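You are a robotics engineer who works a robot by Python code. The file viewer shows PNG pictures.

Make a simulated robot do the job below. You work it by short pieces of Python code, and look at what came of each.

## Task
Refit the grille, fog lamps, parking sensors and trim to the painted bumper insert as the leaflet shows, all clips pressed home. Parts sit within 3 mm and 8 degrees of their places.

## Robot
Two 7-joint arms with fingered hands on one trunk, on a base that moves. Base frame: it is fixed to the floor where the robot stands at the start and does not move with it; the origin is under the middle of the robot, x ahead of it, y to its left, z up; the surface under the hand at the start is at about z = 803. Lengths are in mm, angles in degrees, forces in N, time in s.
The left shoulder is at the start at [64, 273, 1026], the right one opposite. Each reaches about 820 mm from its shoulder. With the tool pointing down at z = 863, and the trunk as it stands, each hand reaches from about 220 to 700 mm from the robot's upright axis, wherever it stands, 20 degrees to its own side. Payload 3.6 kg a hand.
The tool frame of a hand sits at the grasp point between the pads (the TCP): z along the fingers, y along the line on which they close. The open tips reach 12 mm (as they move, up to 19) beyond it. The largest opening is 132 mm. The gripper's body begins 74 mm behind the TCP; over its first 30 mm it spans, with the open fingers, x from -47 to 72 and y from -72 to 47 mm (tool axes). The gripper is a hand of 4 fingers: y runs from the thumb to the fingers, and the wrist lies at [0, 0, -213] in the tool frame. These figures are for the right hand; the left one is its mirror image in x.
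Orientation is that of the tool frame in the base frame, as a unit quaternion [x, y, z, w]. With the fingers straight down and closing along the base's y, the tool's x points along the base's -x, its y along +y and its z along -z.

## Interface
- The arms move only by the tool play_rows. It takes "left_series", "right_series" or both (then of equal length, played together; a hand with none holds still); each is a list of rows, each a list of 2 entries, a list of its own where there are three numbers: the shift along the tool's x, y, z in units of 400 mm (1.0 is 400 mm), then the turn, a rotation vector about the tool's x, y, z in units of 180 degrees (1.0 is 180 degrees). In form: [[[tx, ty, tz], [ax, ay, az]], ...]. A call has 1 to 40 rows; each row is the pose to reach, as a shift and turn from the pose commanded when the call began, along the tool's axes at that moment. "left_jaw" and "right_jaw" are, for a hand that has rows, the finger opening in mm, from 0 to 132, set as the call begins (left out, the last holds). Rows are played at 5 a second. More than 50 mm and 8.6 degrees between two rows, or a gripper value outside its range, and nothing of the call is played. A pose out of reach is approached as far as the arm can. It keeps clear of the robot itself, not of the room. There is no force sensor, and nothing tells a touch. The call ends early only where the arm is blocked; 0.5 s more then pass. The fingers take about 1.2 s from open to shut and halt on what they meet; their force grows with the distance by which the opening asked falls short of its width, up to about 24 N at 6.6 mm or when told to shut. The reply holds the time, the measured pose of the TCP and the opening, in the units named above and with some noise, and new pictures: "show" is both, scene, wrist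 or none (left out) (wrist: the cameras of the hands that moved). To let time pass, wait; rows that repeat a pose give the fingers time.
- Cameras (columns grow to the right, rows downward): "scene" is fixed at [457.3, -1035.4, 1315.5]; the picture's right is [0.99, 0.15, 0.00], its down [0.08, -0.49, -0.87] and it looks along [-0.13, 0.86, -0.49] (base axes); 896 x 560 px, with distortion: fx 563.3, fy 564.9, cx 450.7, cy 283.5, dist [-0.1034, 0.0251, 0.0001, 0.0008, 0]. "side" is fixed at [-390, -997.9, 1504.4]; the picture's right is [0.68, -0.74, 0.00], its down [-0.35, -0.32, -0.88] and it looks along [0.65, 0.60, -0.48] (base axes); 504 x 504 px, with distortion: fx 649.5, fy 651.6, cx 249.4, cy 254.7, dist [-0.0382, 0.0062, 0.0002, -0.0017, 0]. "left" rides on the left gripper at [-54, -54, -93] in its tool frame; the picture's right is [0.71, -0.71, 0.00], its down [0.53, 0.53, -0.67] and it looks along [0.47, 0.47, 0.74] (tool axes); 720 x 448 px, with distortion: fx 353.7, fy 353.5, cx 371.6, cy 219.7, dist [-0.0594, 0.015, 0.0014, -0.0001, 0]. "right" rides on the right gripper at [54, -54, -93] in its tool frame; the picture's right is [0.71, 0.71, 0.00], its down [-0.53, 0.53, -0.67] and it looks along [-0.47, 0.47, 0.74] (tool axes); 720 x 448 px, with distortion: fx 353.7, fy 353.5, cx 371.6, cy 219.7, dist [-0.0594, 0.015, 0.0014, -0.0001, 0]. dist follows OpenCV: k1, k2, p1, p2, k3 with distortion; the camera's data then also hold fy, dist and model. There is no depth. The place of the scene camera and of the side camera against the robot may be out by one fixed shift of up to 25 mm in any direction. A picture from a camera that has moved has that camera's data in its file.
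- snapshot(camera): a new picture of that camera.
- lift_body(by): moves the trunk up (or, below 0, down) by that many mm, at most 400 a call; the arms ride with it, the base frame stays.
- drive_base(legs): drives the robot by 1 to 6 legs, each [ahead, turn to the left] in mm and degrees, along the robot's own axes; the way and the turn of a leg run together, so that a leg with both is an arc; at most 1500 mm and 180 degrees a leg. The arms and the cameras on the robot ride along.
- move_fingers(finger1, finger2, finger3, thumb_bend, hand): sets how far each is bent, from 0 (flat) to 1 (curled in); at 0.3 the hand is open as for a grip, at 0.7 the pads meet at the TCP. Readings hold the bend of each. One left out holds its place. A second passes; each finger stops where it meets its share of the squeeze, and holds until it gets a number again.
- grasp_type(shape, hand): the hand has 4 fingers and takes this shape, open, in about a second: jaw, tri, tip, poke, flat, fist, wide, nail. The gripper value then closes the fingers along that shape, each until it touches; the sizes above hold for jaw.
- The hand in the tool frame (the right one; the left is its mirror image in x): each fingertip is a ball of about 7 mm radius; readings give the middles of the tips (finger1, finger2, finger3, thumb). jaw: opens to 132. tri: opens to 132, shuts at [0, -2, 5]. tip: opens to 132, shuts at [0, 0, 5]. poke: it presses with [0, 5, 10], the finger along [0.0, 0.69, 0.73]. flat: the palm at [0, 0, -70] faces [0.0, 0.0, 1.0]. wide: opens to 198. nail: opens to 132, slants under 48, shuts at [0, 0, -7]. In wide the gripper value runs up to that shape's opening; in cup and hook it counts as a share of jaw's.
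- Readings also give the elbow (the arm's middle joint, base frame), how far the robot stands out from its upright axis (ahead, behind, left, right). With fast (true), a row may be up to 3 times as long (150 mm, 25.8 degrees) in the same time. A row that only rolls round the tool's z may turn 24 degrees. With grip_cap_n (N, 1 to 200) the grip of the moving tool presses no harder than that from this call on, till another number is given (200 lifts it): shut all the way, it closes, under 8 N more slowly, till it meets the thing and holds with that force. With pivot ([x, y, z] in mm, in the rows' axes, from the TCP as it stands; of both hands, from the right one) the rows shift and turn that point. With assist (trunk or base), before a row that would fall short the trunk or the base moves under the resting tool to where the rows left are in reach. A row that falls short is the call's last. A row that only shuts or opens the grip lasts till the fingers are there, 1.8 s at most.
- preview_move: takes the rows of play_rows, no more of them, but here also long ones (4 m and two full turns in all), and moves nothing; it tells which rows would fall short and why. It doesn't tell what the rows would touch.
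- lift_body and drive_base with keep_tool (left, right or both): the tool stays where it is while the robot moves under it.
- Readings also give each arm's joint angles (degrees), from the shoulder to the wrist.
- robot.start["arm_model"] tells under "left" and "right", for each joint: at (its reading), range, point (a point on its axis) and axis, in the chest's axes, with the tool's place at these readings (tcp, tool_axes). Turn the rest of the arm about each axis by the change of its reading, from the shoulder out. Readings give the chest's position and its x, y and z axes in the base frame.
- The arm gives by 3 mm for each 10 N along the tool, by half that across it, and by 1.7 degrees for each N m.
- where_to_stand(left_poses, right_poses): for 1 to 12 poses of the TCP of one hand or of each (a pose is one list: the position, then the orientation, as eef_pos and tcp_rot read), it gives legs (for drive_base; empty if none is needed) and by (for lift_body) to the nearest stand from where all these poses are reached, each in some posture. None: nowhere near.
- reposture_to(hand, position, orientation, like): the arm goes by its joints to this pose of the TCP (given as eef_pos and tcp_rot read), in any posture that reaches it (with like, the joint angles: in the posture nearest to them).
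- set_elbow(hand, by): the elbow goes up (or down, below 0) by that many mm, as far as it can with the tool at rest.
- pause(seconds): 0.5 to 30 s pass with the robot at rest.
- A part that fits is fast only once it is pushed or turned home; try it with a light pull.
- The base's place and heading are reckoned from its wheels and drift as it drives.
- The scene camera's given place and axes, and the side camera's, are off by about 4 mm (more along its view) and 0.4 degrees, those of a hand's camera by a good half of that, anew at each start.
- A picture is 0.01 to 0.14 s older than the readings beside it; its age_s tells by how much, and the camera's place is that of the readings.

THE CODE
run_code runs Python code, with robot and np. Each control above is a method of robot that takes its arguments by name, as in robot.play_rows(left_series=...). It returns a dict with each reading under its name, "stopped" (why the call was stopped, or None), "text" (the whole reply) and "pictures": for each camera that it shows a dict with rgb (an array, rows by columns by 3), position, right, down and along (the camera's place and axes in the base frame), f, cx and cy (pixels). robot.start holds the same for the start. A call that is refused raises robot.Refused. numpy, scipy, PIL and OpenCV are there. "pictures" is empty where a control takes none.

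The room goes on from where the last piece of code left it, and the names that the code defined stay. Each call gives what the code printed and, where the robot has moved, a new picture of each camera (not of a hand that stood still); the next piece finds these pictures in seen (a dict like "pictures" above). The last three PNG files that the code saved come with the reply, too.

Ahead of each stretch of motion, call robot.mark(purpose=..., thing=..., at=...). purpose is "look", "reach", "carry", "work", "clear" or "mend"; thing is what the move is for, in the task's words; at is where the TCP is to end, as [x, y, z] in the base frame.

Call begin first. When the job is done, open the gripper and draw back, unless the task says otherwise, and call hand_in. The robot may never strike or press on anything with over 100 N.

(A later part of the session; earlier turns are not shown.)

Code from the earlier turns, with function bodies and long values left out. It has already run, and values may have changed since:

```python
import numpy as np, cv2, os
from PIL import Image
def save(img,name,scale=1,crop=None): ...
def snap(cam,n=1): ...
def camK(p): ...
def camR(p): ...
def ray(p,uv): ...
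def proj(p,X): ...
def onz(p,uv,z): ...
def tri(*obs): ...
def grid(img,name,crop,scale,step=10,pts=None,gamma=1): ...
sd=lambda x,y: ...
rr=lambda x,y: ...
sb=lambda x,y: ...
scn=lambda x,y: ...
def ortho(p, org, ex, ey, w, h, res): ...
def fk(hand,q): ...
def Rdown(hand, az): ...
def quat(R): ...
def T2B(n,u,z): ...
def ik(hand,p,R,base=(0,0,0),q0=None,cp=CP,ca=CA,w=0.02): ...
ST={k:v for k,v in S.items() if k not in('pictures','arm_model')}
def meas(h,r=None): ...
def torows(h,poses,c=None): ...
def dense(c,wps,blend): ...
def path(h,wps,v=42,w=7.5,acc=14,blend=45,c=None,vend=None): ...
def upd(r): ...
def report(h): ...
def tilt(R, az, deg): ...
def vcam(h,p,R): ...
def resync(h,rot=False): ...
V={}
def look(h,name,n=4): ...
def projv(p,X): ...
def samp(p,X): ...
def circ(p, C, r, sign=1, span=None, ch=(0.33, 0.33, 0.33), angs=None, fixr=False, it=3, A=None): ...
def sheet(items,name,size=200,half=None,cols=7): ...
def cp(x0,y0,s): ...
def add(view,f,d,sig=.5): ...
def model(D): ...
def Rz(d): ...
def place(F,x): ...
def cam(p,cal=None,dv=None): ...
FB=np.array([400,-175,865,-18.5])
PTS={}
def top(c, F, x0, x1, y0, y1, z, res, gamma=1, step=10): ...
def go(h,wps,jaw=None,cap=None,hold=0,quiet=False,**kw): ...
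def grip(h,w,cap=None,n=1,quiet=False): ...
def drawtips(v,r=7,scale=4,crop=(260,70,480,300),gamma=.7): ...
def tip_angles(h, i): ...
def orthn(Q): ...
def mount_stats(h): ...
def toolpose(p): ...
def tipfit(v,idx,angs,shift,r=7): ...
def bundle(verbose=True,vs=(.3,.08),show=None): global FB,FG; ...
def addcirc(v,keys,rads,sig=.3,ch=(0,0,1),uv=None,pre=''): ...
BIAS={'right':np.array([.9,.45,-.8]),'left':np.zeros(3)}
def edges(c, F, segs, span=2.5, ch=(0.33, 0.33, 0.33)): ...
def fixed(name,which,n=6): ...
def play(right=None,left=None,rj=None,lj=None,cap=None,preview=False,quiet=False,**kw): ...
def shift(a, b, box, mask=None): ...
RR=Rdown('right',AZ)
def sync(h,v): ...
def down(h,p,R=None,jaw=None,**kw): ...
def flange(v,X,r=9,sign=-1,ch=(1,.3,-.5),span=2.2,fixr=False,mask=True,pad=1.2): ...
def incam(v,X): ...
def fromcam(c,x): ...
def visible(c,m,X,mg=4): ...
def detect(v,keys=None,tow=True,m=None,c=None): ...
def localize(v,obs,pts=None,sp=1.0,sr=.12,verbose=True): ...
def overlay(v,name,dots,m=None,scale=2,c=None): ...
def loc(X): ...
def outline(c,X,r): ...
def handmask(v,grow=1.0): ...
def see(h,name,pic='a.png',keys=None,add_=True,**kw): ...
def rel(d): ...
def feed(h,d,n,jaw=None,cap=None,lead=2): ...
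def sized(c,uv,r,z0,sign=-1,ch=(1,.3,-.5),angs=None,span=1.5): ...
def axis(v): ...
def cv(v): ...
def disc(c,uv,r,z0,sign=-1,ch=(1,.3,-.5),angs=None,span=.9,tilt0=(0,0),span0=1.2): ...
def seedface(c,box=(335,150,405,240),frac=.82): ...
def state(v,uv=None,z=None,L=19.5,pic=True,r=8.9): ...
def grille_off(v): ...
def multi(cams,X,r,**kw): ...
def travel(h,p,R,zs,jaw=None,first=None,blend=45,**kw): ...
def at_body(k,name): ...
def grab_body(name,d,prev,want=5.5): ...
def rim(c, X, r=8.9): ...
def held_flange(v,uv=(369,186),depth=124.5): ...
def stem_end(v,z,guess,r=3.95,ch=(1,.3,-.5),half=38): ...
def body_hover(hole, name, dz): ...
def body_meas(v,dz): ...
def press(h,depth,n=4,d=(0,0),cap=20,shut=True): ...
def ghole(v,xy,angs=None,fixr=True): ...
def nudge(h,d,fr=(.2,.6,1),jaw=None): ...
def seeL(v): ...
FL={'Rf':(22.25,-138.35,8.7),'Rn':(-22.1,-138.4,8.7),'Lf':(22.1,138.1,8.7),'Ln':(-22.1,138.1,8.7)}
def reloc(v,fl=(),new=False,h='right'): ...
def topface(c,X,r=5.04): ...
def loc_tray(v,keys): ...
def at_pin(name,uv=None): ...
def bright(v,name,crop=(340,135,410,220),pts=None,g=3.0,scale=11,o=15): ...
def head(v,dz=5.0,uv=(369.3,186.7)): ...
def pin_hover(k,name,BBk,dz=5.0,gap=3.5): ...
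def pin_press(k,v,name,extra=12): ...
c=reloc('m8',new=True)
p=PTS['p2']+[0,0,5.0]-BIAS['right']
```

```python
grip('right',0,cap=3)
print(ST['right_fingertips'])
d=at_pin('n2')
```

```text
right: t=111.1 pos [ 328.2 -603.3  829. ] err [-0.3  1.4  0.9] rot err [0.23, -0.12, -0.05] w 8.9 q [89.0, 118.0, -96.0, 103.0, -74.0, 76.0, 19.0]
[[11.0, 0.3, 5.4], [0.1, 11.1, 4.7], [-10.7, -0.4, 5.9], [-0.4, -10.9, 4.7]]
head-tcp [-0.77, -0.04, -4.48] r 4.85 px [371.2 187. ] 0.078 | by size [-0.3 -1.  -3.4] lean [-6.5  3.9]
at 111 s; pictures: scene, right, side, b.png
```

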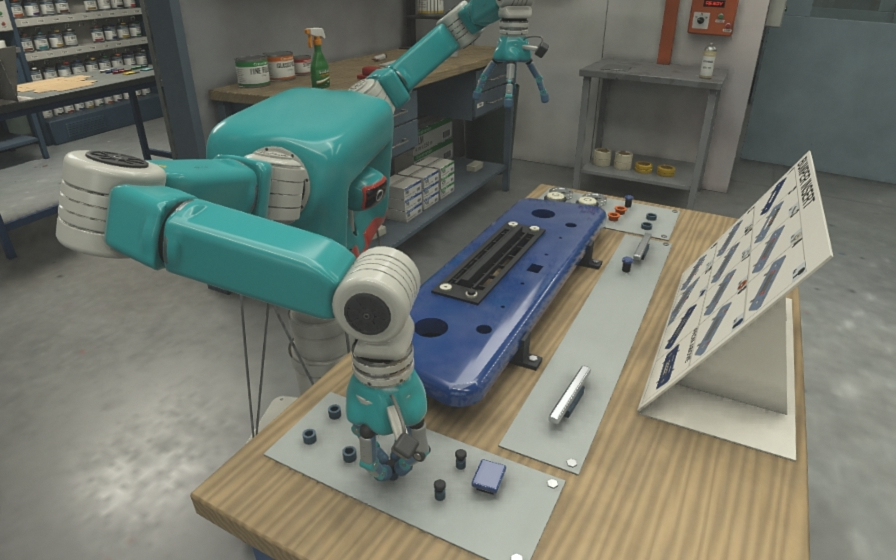

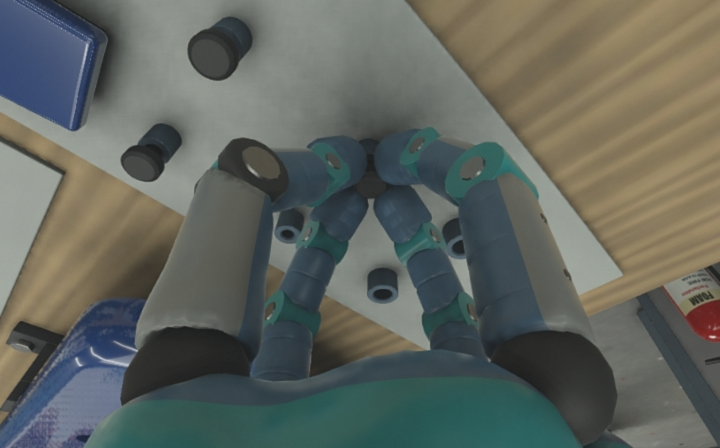

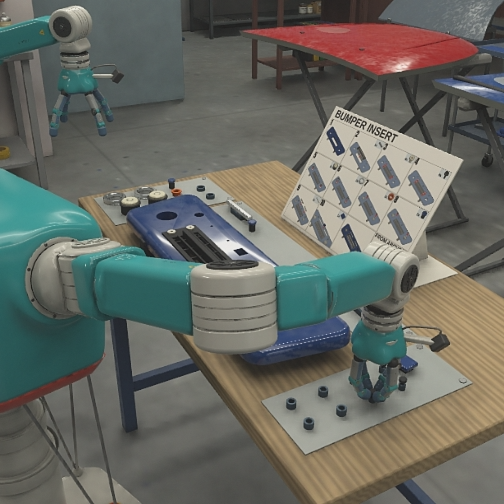

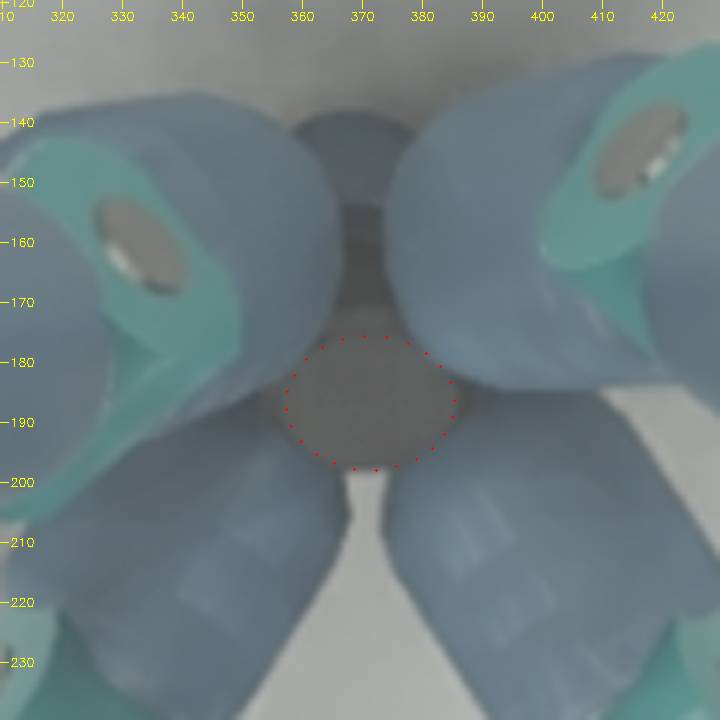

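```python
pin_hover('Rn','black pin 2',np.array([0,1.3,1.5]),dz=4.8)
look('right','n3',n=10);c=reloc('n3',[])
H,nn=head('n3',dz=4.8,uv=(370.5,187))
print('axis',loc(axis('n3')),'head',loc(H),'tip',loc(H-21*nn), ST['right_fingertips'])
pts=np.r_[outline(c,place(FB,FL['Rn']),9)[::2],outline(c,place(FB,FL['Rf']),9)[::2],outline(c,place(FB,(FL['Rf'][0],FL['Rf'][1],13.7)),5)[::3],outline(c,H,5)[::3]]
grid(c['rgb'],'b.png',(240,20,480,240),4,pts=pts,gamma=.6)
```

```text
right: t=114.7 pos [ 337.5 -281.5  895.9] err [-0.4  1.2  0.7] rot err [0.23, -0.12, -0.05] w 8.7 q [103.0, 88.0, -77.0, 135.0, -68.0, 86.0, 86.0]
n3 dv [-0.05, -0.17, 0.7] [-0.02, 0.08, -0.12] {'trimR2': [-0.1, -0.1], 'fogL': [0.0, 0.1], 'tLf': [0.0, -0.2], 'tRf': [0.0, 0.2], 'tLn': [0.0, -0.1], 'tRn': [0.0, 0.3]}
n3 head-axis [-0.7 -0.4 -4.8] by size [-0.4 -0.7 -4.2] lean [-7.1  2.2] 0.058
axis [ -22.2 -137.3   37.1] head [ -22.9 -137.7   32.3] tip [ -20.3 -138.5   11.4] [[11.0, 0.3, 5.4], [0.1, 11.7, 5.8], [-10.7, -0.4, 5.9], [-0.4, -10.9, 4.7]]
at 115 s; pictures: scene, right, side, b.png
```

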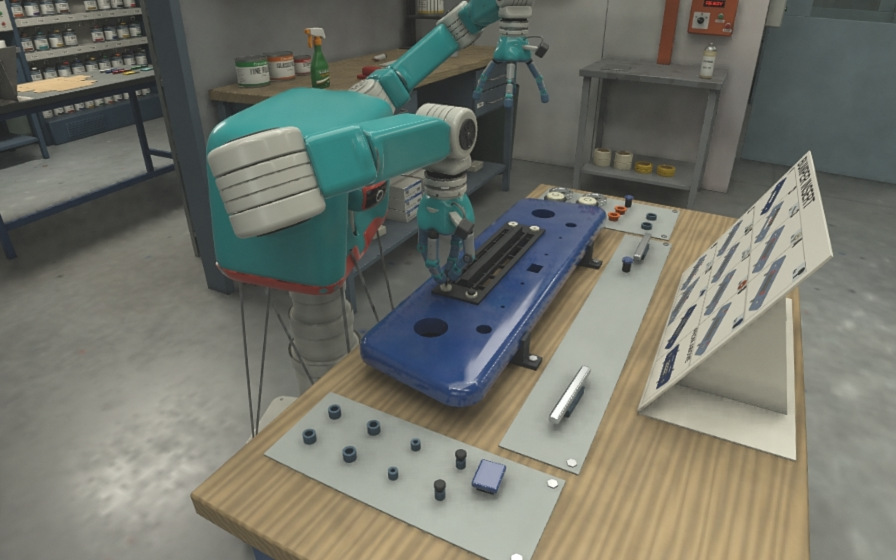

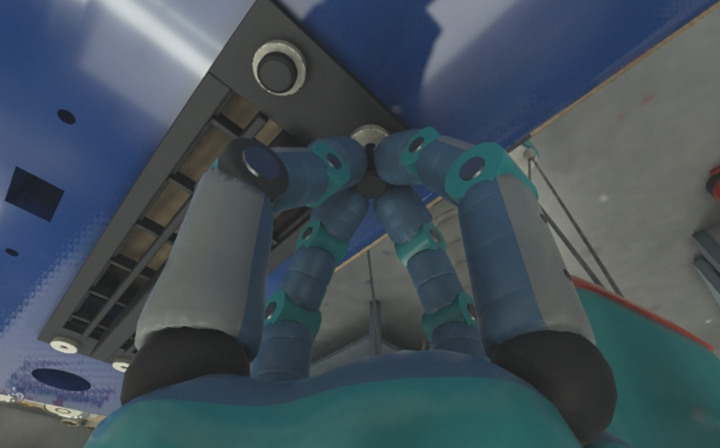

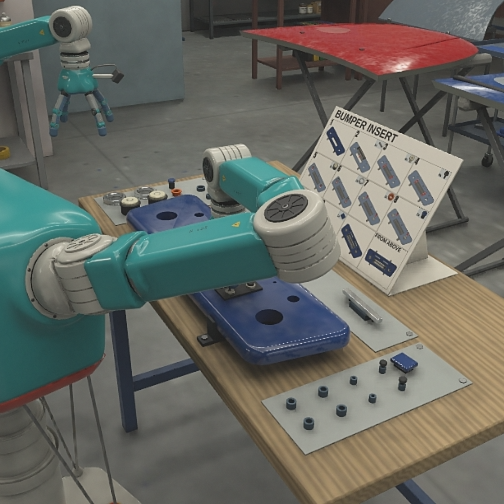

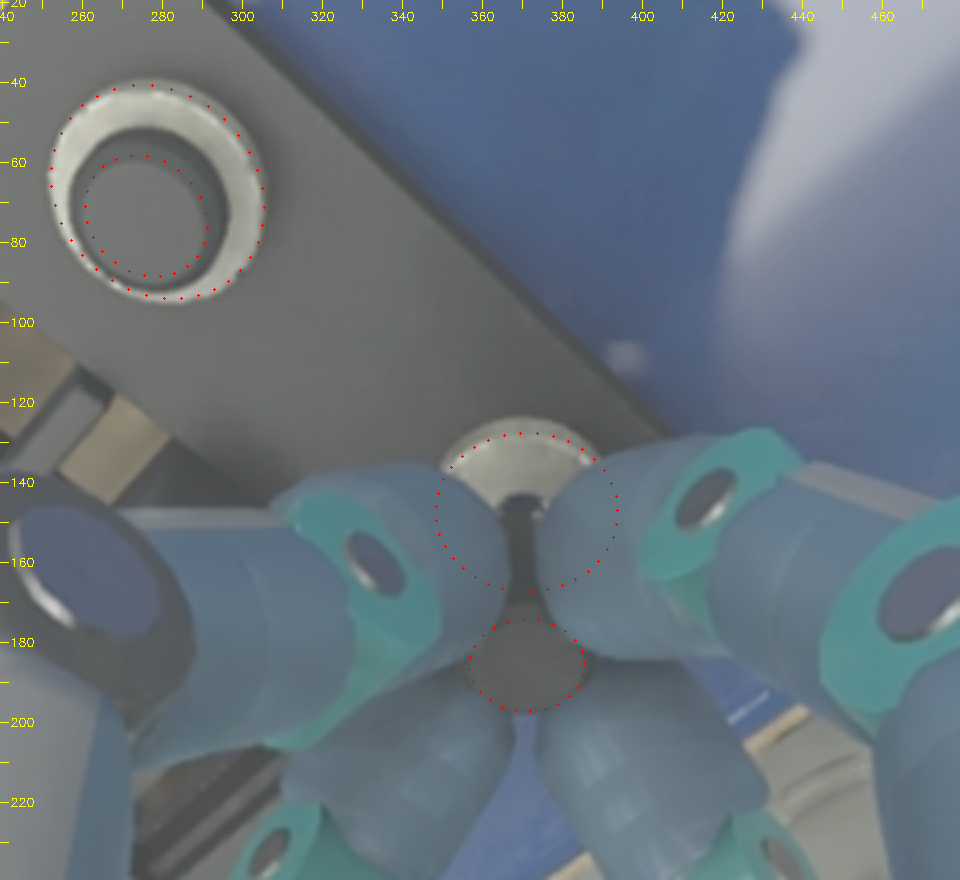

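```python
def zoom(v,k,tip=None,name='b.png',g=.7):
    c=cv(v);X=place(FB,FL[k]);u=projv(c,X)[0]
    pts=np.r_[outline(c,X,9)[::2],outline(c,X,2.6)[::6]]
    if tip is not None: pts=np.r_[pts,projv(c,tip)]
    return grid(c['rgb'],name,(335,115,405,205),9,pts=pts,gamma=g)
a=zoom('n3','Rn',H-21*nn)
ims=[a]
for v in ['m3','m4','m5']:
    try:
        ims.append(zoom(v,'Rf')); print(v,loc(axis(v)))
    except Exception as e: print(v,e)
Image.fromarray(np.hstack(ims[:3])).save('b.png')
```

```text
m3 [  74.4 -396.5  -30.8]
m4 [  76.  -396.2  -30. ]
m5 [  21.6 -138.3   37.7]
at 115 s; pictures: b.png
```

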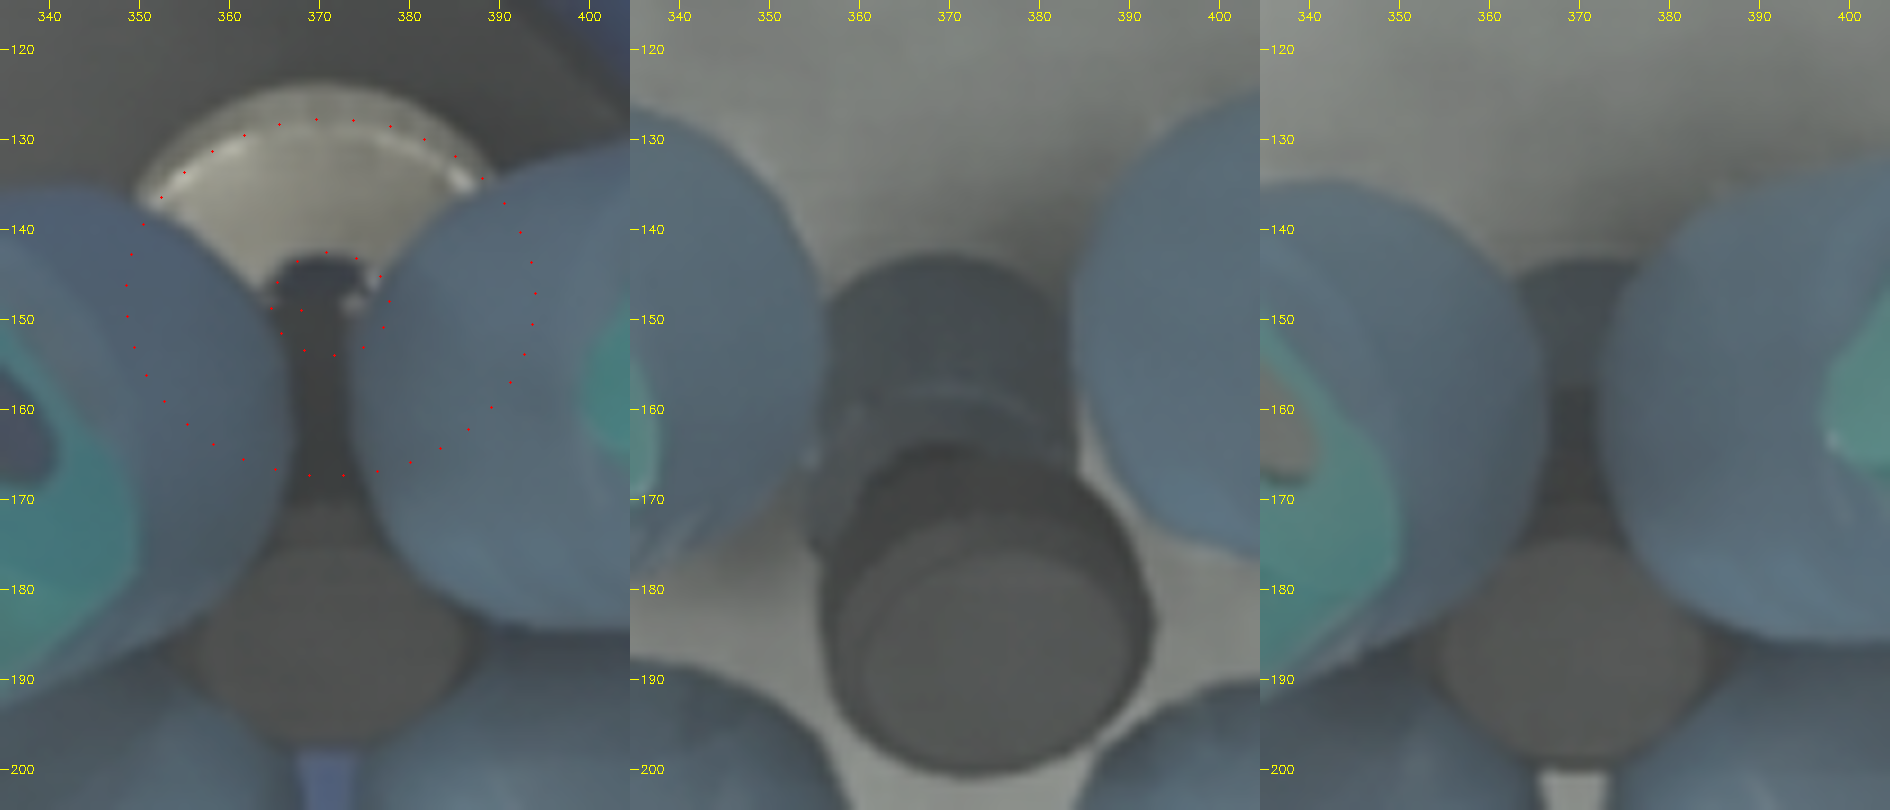

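```python
ims=[zoom('n3','Rn',g=.5)]
for v in ['m5','m6']:
    ims.append(zoom(v,'Rf',g=.5)); print(v,loc(axis(v))); head(v)
Image.fromarray(np.hstack(ims[:3])).save('b.png')
```

```text
m5 [  21.6 -138.3   37.7]
m5 head-axis [-0.9  0.6 -5. ] by size [-0.2 -0.1 -3.8] lean [ 0.8 -0.1] 0.063
m6 [  23.8 -138.8   32.2]
m6 head-axis [-1.   0.6 -5. ] by size [-0.6  0.2 -4.2] lean [-1.5 -1.6] 0.06
at 115 s; pictures: b.png
```

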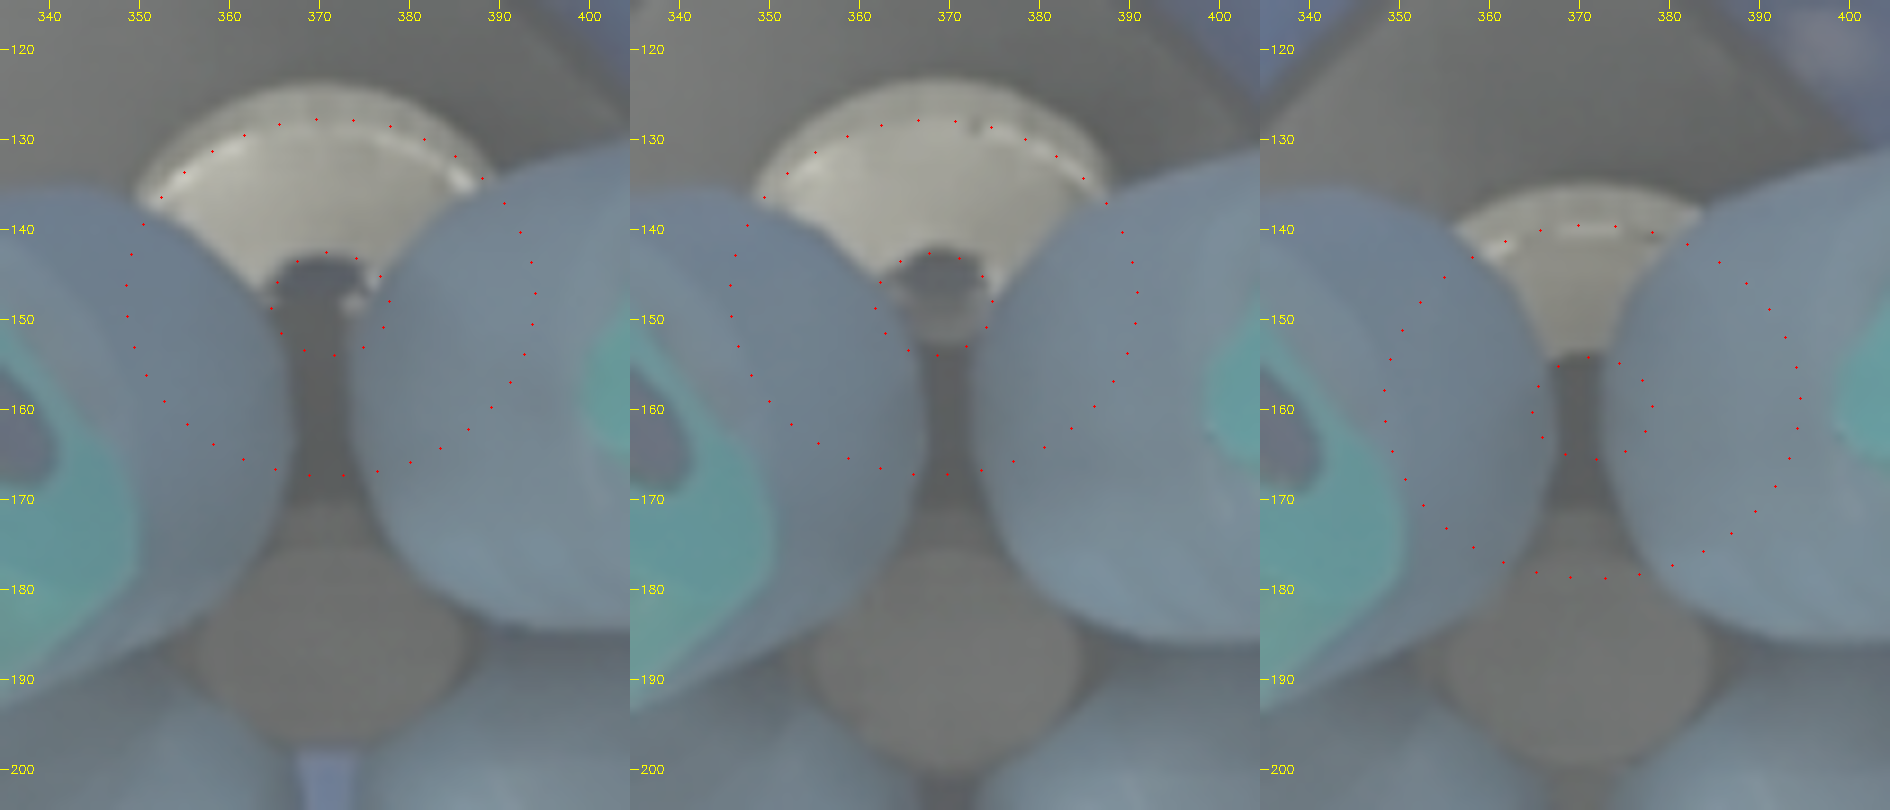

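```python
c5=cv('m5');H5,n5=head('m5');print(projv(c5,H5-21*n5),projv(c5,H5-[0,0,21]))
c=cv('n3');print(projv(c,H-21*nn))
for v in ['m5','n3']:
    I=V[v]['rgb'].astype(float).mean(2)
    print(v);print(np.round(I[141:158,362:378]).astype(int))
for uv in [(368,151.5),(368.5,151.5),(368,150.5)]:
    print(uv,loc(onz(c,uv,H[2]-20.9)))
```

```text
m5 head-axis [-0.9  0.6 -5. ] by size [-0.2 -0.1 -3.8] lean [ 0.8 -0.1] 0.063
[[370.4 156.2]] [[370.  155.7]]
[[368. 149.]]
m5
[[103 104 102 103 104 101  95  91  90  90  88  84  83  83  82  82]
 [101 106 106 103  95  80  66  63  66  76  80  81  84  85  83  82]
 [101 105 100  85  62  46  40  40  41  46  52  60  75  84  84  81]
 [ 98  90  76  62  45  39  40  39  40  40  41  50  76  90  87  81]
 [ 76  65  53  45  41  40  41  41  41  41  42  50  76  98  91  72]
 [ 60  56  54  47  42  40  41  40  41  41  42  48  62  94  83  62]
 [ 59  59  61  55  47  43  42  42  42  43  48  58  66  84  66  57]
 [ 60  59  58  54  50  46  45  45  44  45  50  58  62  63  55  58]
 [ 61  58  53  48  48  47  46  45  46  46  51  56  61  57  55  59]
 [ 61  59  55  49  48  48  49  49  49  51  54  57  59  57  56  59]
 [ 60  60  58  52  50  49  50  51  51  53  53  54  56  56  57  59]
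 [ 61  60  58  54  48  47  50  50  51  51  49  48  52  55  57  59]
 [ 60  60  59  56  47  40  39  40  41  41  42  47  53  56  58  60]
 [ 61  60  59  58  50  40  36  35  35  36  40  48  55  57  58  59]
 [ 60  60  59  59  54  41  36  36  36  36  40  48  54  57  58  59]
 [ 60  59  59  58  53  41  36  36  35  36  41  50  54  56  58  59]
 [ 60  59  58  55  52  42  36  36  36  36  41  49  54  56  58  59]]
n3
[[101 101 100  99  97  96  93  90  88  87  84  81  80  81  80  80]
 [102 103 102 101  99  95  91  86  83  82  80  80  82  84  81  80]
 [104 104 102  98  86  73  66  58  53  56  58  61  71  78  79  80]
 [104 105  99  87  63  45  40  36  35  37  38  41  48  62  76  75]
 [ 96 103  88  68  49  38  36  36  36  36  36  37  41  63  85  69]
 [ 73  88  69  50  40  37  37  37  37  37  37  37  41  58  86  63]
 [ 56  62  57  46  37  36  37  37  37  37  37  44  54  50  62  56]
 [ 55  55  58  53  41  38  37  37  37  37  43  62  72  64  57  54]
 [ 57  53  49  42  38  37  37  37  37  37  41  58  64  60  56  56]
 [ 58  55  48  40  38  37  37  37  37  37  38  45  52  55  55  57]
 [ 58  57  52  44  39  38  37  37  37  37  38  44  51  54  56  58]
 [ 57  57  54  48  41  37  36  37  37  37  38  45  51  55  56  58]
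 [ 57  56  55  51  44  38  36  36  37  37  38  45  52  55  57  58]
 [ 58  57  56  54  46  38  36  36  37  37  38  43  52  55  57  58]
 [ 58  57  56  54  49  39  36  36  36  36  37  43  52  56  58  58]
 [ 58  57  56  53  48  39  35  36  36  36  36  42  52  56  57  58]
 [ 58  57  54  52  48  39  35  35  35  35  36  42  51  56  58  59]]
(368, 151.5) [ -21.1 -137.6   11.4]
(368.5, 151.5) [ -21.2 -137.8   11.4]
(368, 150.5) [ -20.8 -138.    11.4]
at 115 s; pictures: none, as the robot has not moved
```

```python
robot.mark(purpose='carry',thing='black pin 2',at=place(FB,(-23.5,-137.5,28)).tolist())
nudge('right',(-1.3,-.2,-5.1))
look('right','n4',n=10);c=reloc('n4',[])
H,nn=head('n4',dz=4.8,uv=(370.5,187))
print('axis',loc(axis('n4')),'head',loc(H),'tip',loc(H-21*nn), ST['right_fingertips'])
Image.fromarray(np.hstack([zoom('n3','Rn',g=.5),zoom('n4','Rn',H-21*nn,g=.5)])).save('b.png')
```

```text
right: t=115.6 pos [ 336.9 -281.4  891.8] err [0.3 1.1 1.7] rot err [0.16, -0.03, -0.05] w 8.2 q [103.0, 88.0, -78.0, 135.0, -69.0, 85.0, 87.0]
n4 dv [-0.87, 0.51, -0.07] [0.01, 0.12, -0.05] {'trimR2': [-0.0, -0.0], 'fogL': [0.0, 0.0], 'tLn': [-0.0, -0.2], 'tRn': [0.0, 0.2]}
n4 head-axis [-0.7 -0.4 -4.8] by size [-0.5 -0.6 -4.5] lean [-9.2 -0.2] 0.053
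axis [ -23.6 -138.1   32.5] head [ -24.3 -138.5   27.7] tip [ -20.9 -138.4    6.9] [[11.0, 0.3, 5.4], [0.3, 11.5, 5.9], [-10.7, -0.4, 5.9], [-0.4, -10.9, 4.7]]
at 116 s; pictures: scene, right, side, b.png
```

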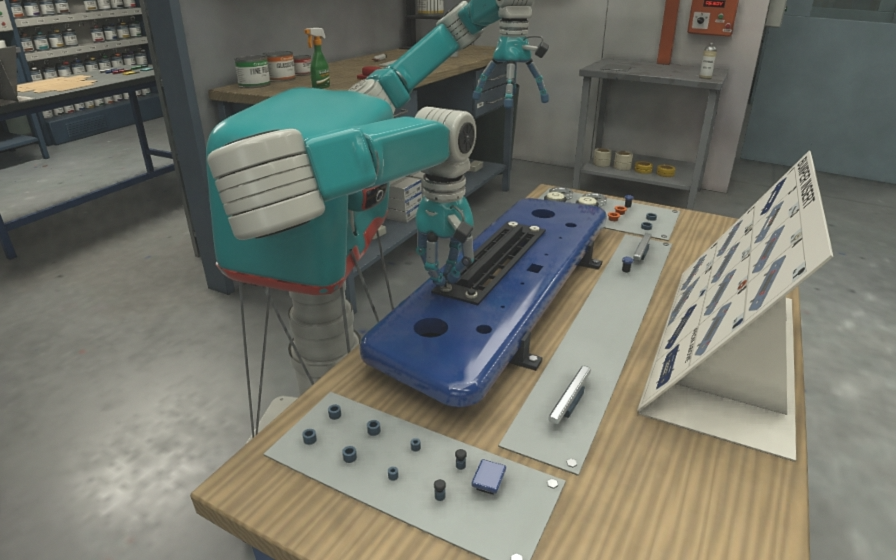

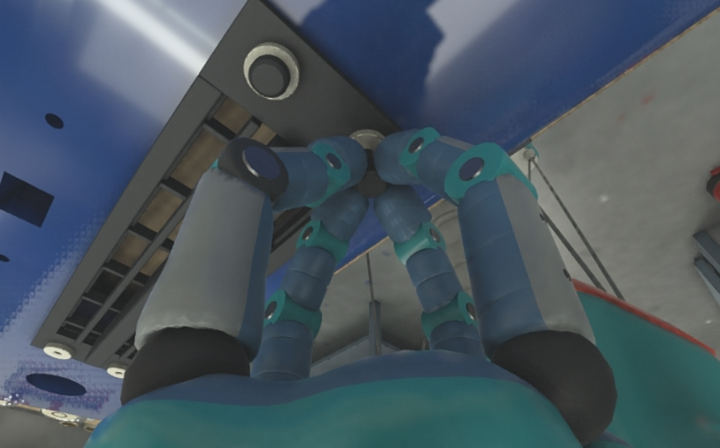

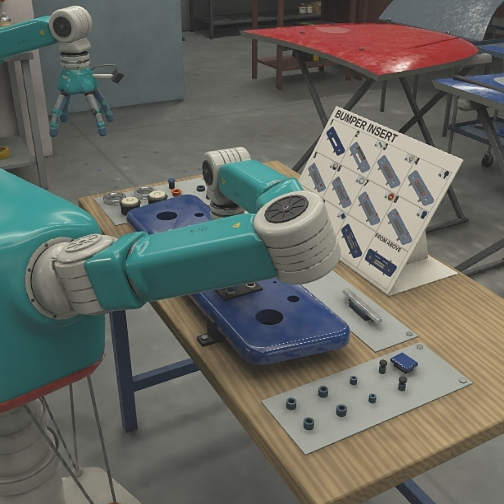

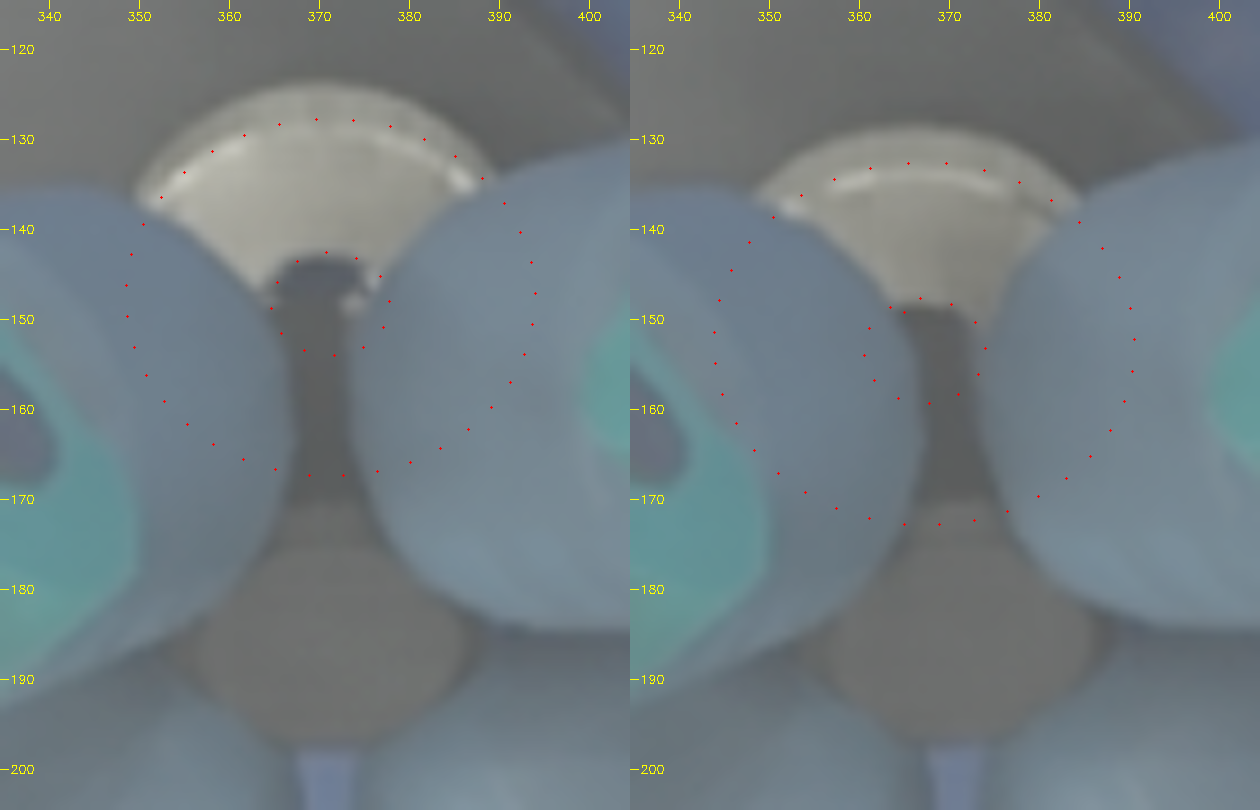

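```python
feed('right',rel((1.6,0,-4.6)),3,lead=3)
look('right','n5',n=8);c=reloc('n5',[])
H,nn=head('n5',dz=4.8,uv=(370.5,187))
print('axis',loc(axis('n5')),'head',loc(H),'tip',loc(H-21*nn), ST['right_fingertips'])
Image.fromarray(np.hstack([zoom('n4','Rn',g=.5),zoom('n5','Rn',H-21*nn,g=.5)])).save('b.png')
```

```text
right: t=116.7 pos [ 338.3 -280.3  889.4] err [0.2 2.7 3.9] rot err [0.16, -0.03, -0.05] w 7.5 q [102.0, 88.0, -78.0, 135.0, -70.0, 85.0, 87.0]
n5 dv [0.01, 0.87, -0.59] [0.03, 0.02, 0.03] {'trimR2': [-0.0, 0.1], 'fogL': [-0.0, -0.0], 'tLn': [0.1, -0.3], 'tRn': [-0.1, 0.1]}
n5 head-axis [-0.6 -0.1 -4.8] by size [-0.3 -0.4 -4.2] lean [-2.9  2.5] 0.066
axis [ -22.3 -137.9   30.2] head [ -22.9 -138.    25.4] tip [ -21.8 -138.9    4.4] [[11.0, 0.3, 5.4], [0.3, 11.5, 5.9], [-9.6, -0.2, 4.9], [0.3, -11.7, 5.1]]
at 117 s; pictures: scene, right, side, b.png
```

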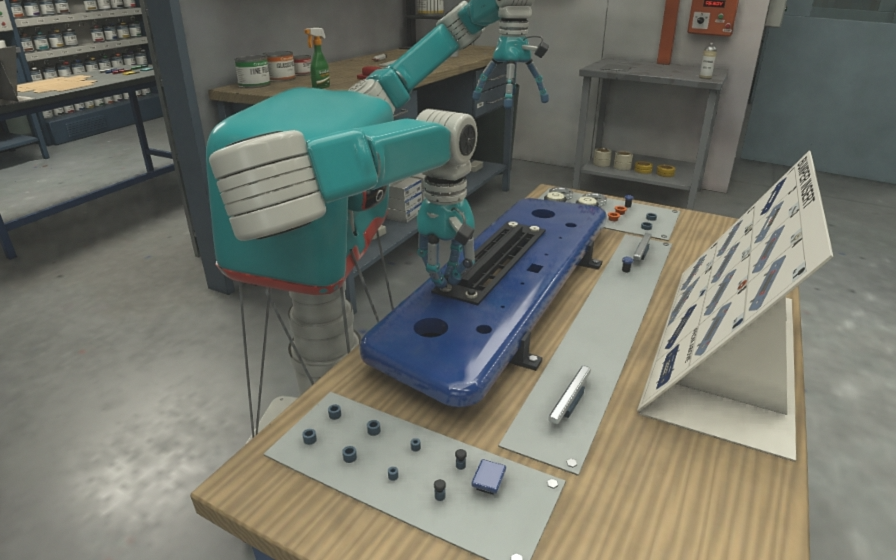

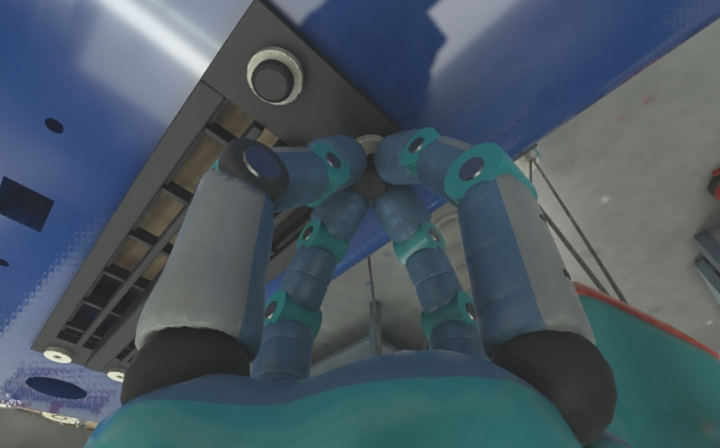

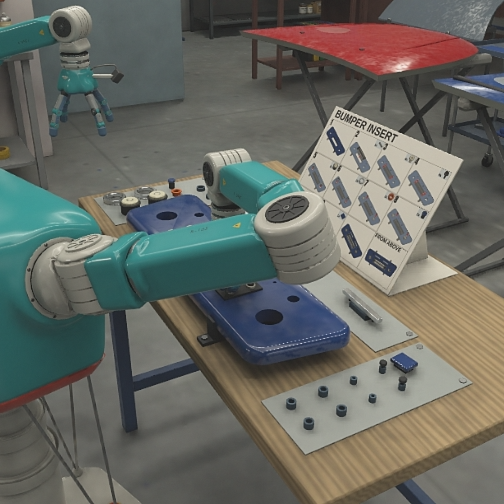

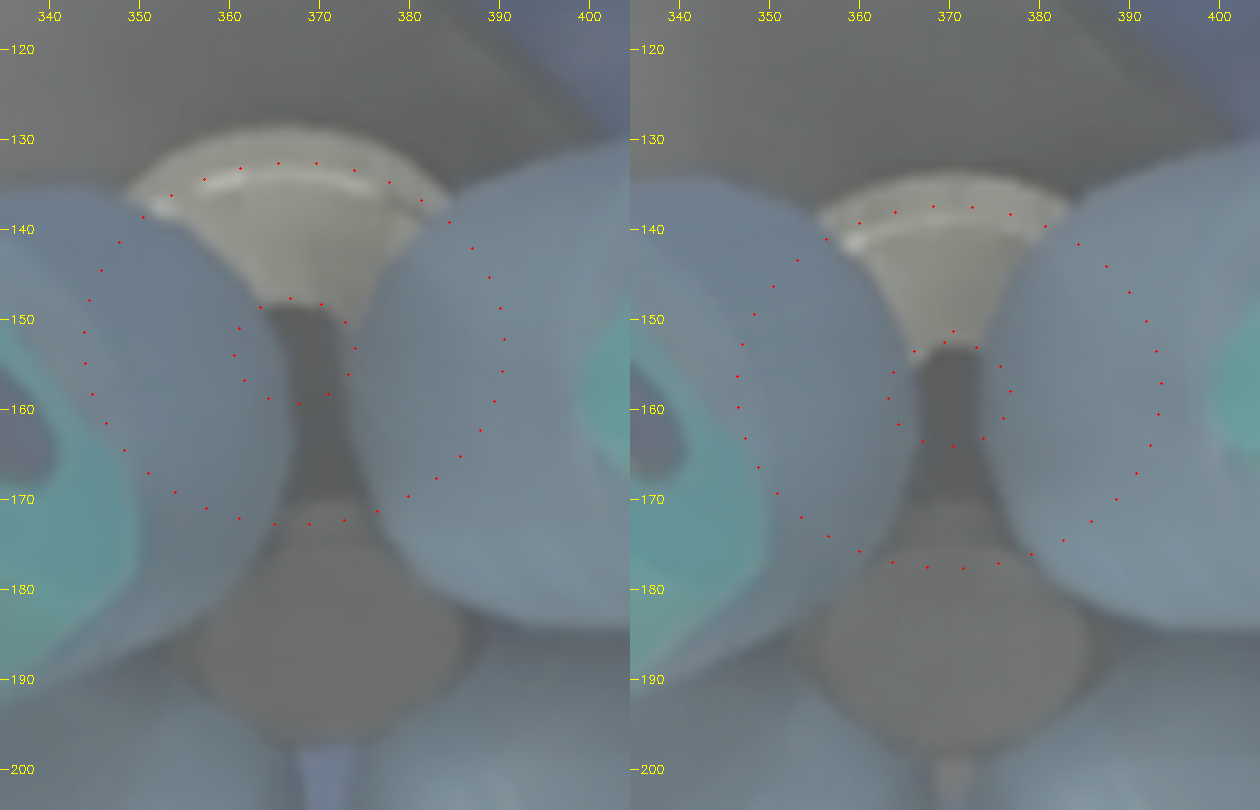

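```python
grip('right',22)
look('right','n6',n=8);c=reloc('n6',[])
def stand(v,k,z0=24.):
    c=cv(v);X=place(FB,(FL[k][0],FL[k][1],z0));uv=projv(c,X)[0]
    C,n,res=disc(c,uv,5.0,X[2],ch=(.33,.33,.33),span=.5,span0=1.0)
    u=projv(c,C)[0];d=ray(c,u);o=c['position'];t=((X-o)[:2]@d[:2])/(d[:2]@d[:2])
    print('axis',loc(axis(v)),'head by size',loc(C),'if over bore',loc(o+t*d),'lean',np.degrees(Rz(FB[3]).T@n)[:2],round(res,3))
    grid(c['rgb'],'b.png',(320,110,420,220),7,pts=np.r_[disc.U[::4],outline(c,place(FB,FL[k]),9)[::2]],gamma=.6)
stand('n6','Rn')
```

```text
right: t=117.8 pos [ 337.8 -282.1  887. ] err [-0.3  0.9  1.5] rot err [0.16, -0.03, 0.11] w 21.3 q [102.0, 88.0, -78.0, 135.0, -70.0, 85.0, 87.0]
n6 dv [0.53, 1.35, 0.5] [-0.0, 0.0, -0.02] {'trimR2': [-0.0, 0.1], 'fogL': [0.0, 0.0], 'tLn': [0.1, -0.3], 'tRn': [-0.1, 0.1]}
axis [ -22.  -137.7   28.2] head by size [ -13.2 -146.9   40.7] if over bore [ -21.8 -138.1   24.4] lean [-1.7 -0.4] 0.06
at 118 s; pictures: scene, right, side, b.png
```

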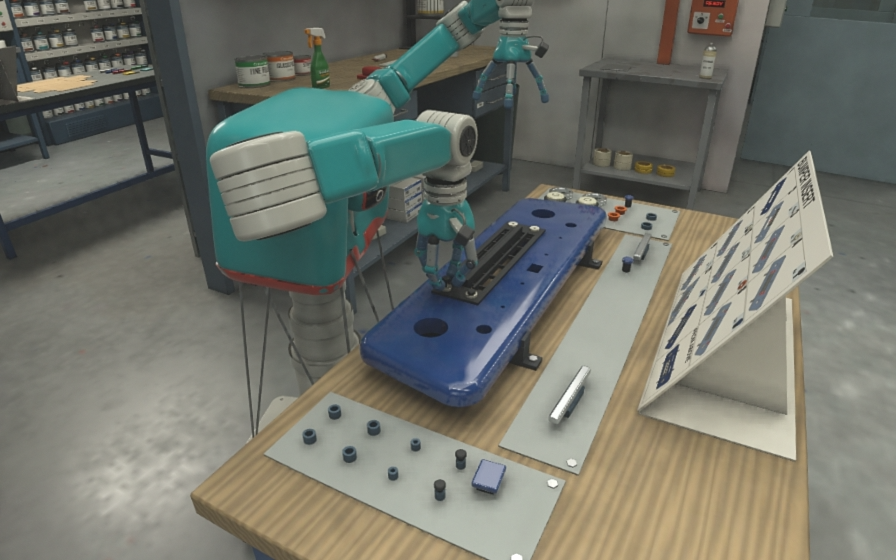

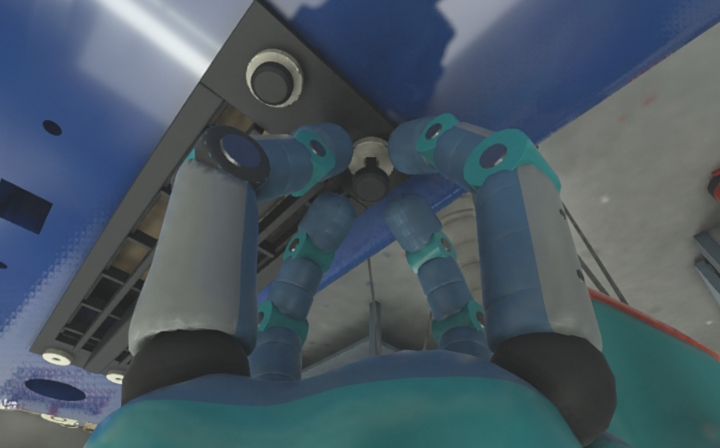

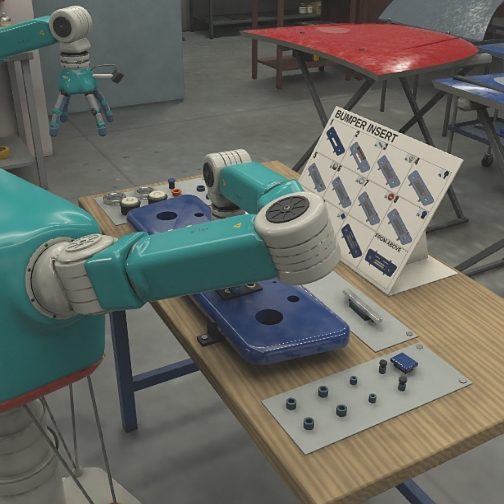

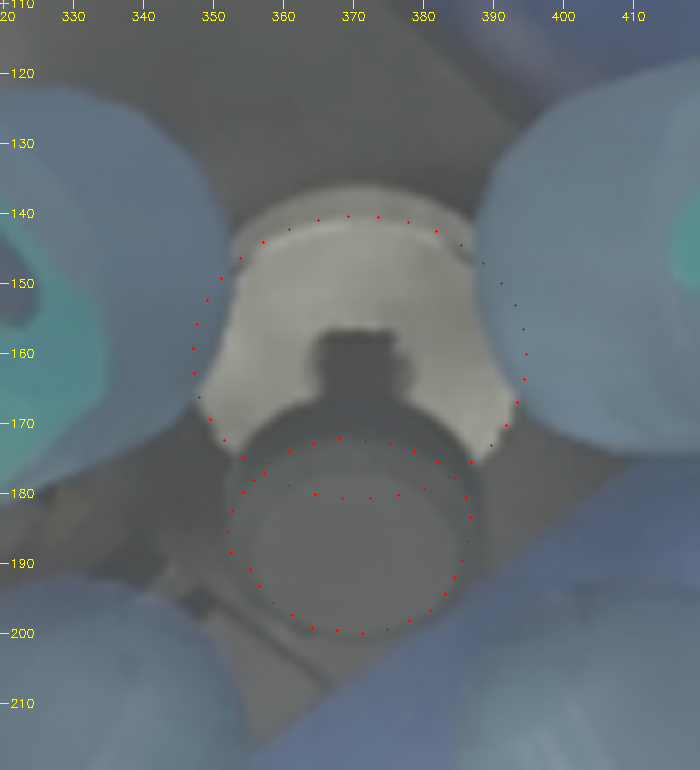

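```python
pin_press('Rn','n6','black pin 2')
look('right','n7',n=6);c=reloc('n7',[]);print(loc(axis('n7')),ST['right_fingertips'])
```

```text
right: t=118.5 pos [ 338.  -282.4  899.1] err [0.4 1.6 0.8] rot err [0.16, -0.03, 0.11] w 21.2 q [103.0, 89.0, -77.0, 134.0, -68.0, 86.0, 86.0]
right: t=121.0 pos [ 336.4 -281.6  885.3] err [-1.2  2.4 12.4] rot err [0.03, -0.83, -0.12] w 0.2 q [101.0, 88.0, -77.0, 136.0, -71.0, 85.0, 87.0]
n7 dv [-0.62, 0.23, -0.26] [-0.04, 0.04, -0.02] {'trimR2': [-0.0, 0.0], 'fogL': [0.0, 0.1], 'tLn': [0.1, -0.2], 'tRn': [-0.0, 0.1]}
[ -22.3 -138.5   27.2] [[8.0, 0.2, 5.8], [-0.1, 6.1, 5.7], [-7.2, 0.1, 6.4], [-0.4, -4.3, 6.0]]
at 121 s; pictures: scene, right, side
```

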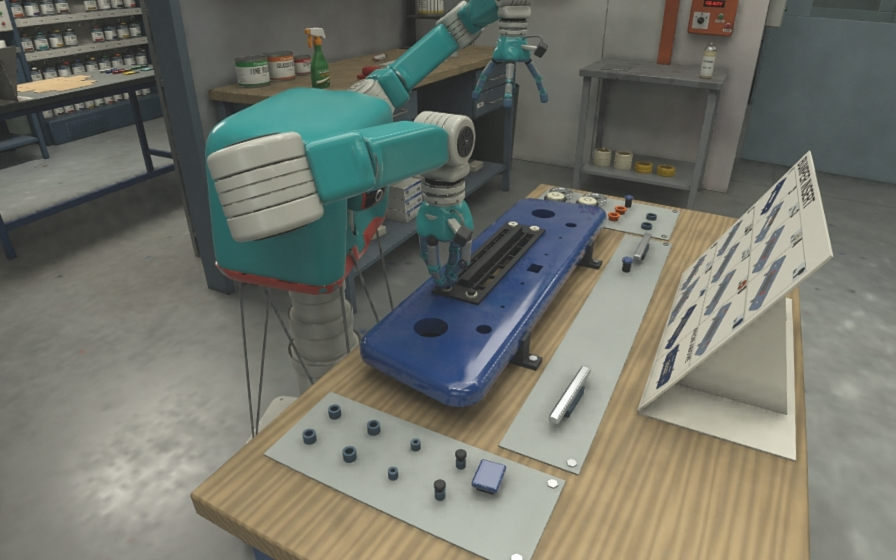

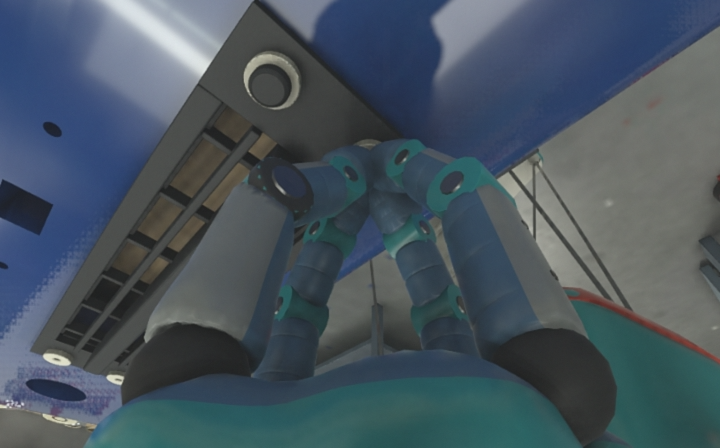

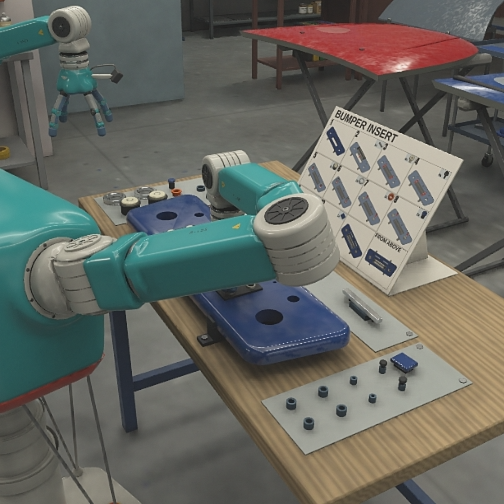

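```python
BIAS['right']=np.array([0.1,1.5,.4])
p=PTS['p4']+[0,0,5.0]-BIAS['right']
robot.mark(purpose='reach',thing='black pin 3',at=p.tolist())
travel('right',p,RR,910,jaw=28,first=(28,40),v=47)
d=at_pin('o1')
```

```text
right: t=124.4 pos [ 387.1 -622.   829. ] err [1.  2.5 0.7] rot err [0.09, 0.07, -0.05] w 28.6 q [80.0, 107.0, -85.0, 88.0, -72.0, 78.0, 15.0]
head-tcp [-0.18, -0.03, -4.88] r 4.94 px [369.7 185.7] 0.036 | by size [ 0.2 -0.8 -3.8] lean [-0.9  3.6]
at 124 s; pictures: scene, right, side, b.png
```

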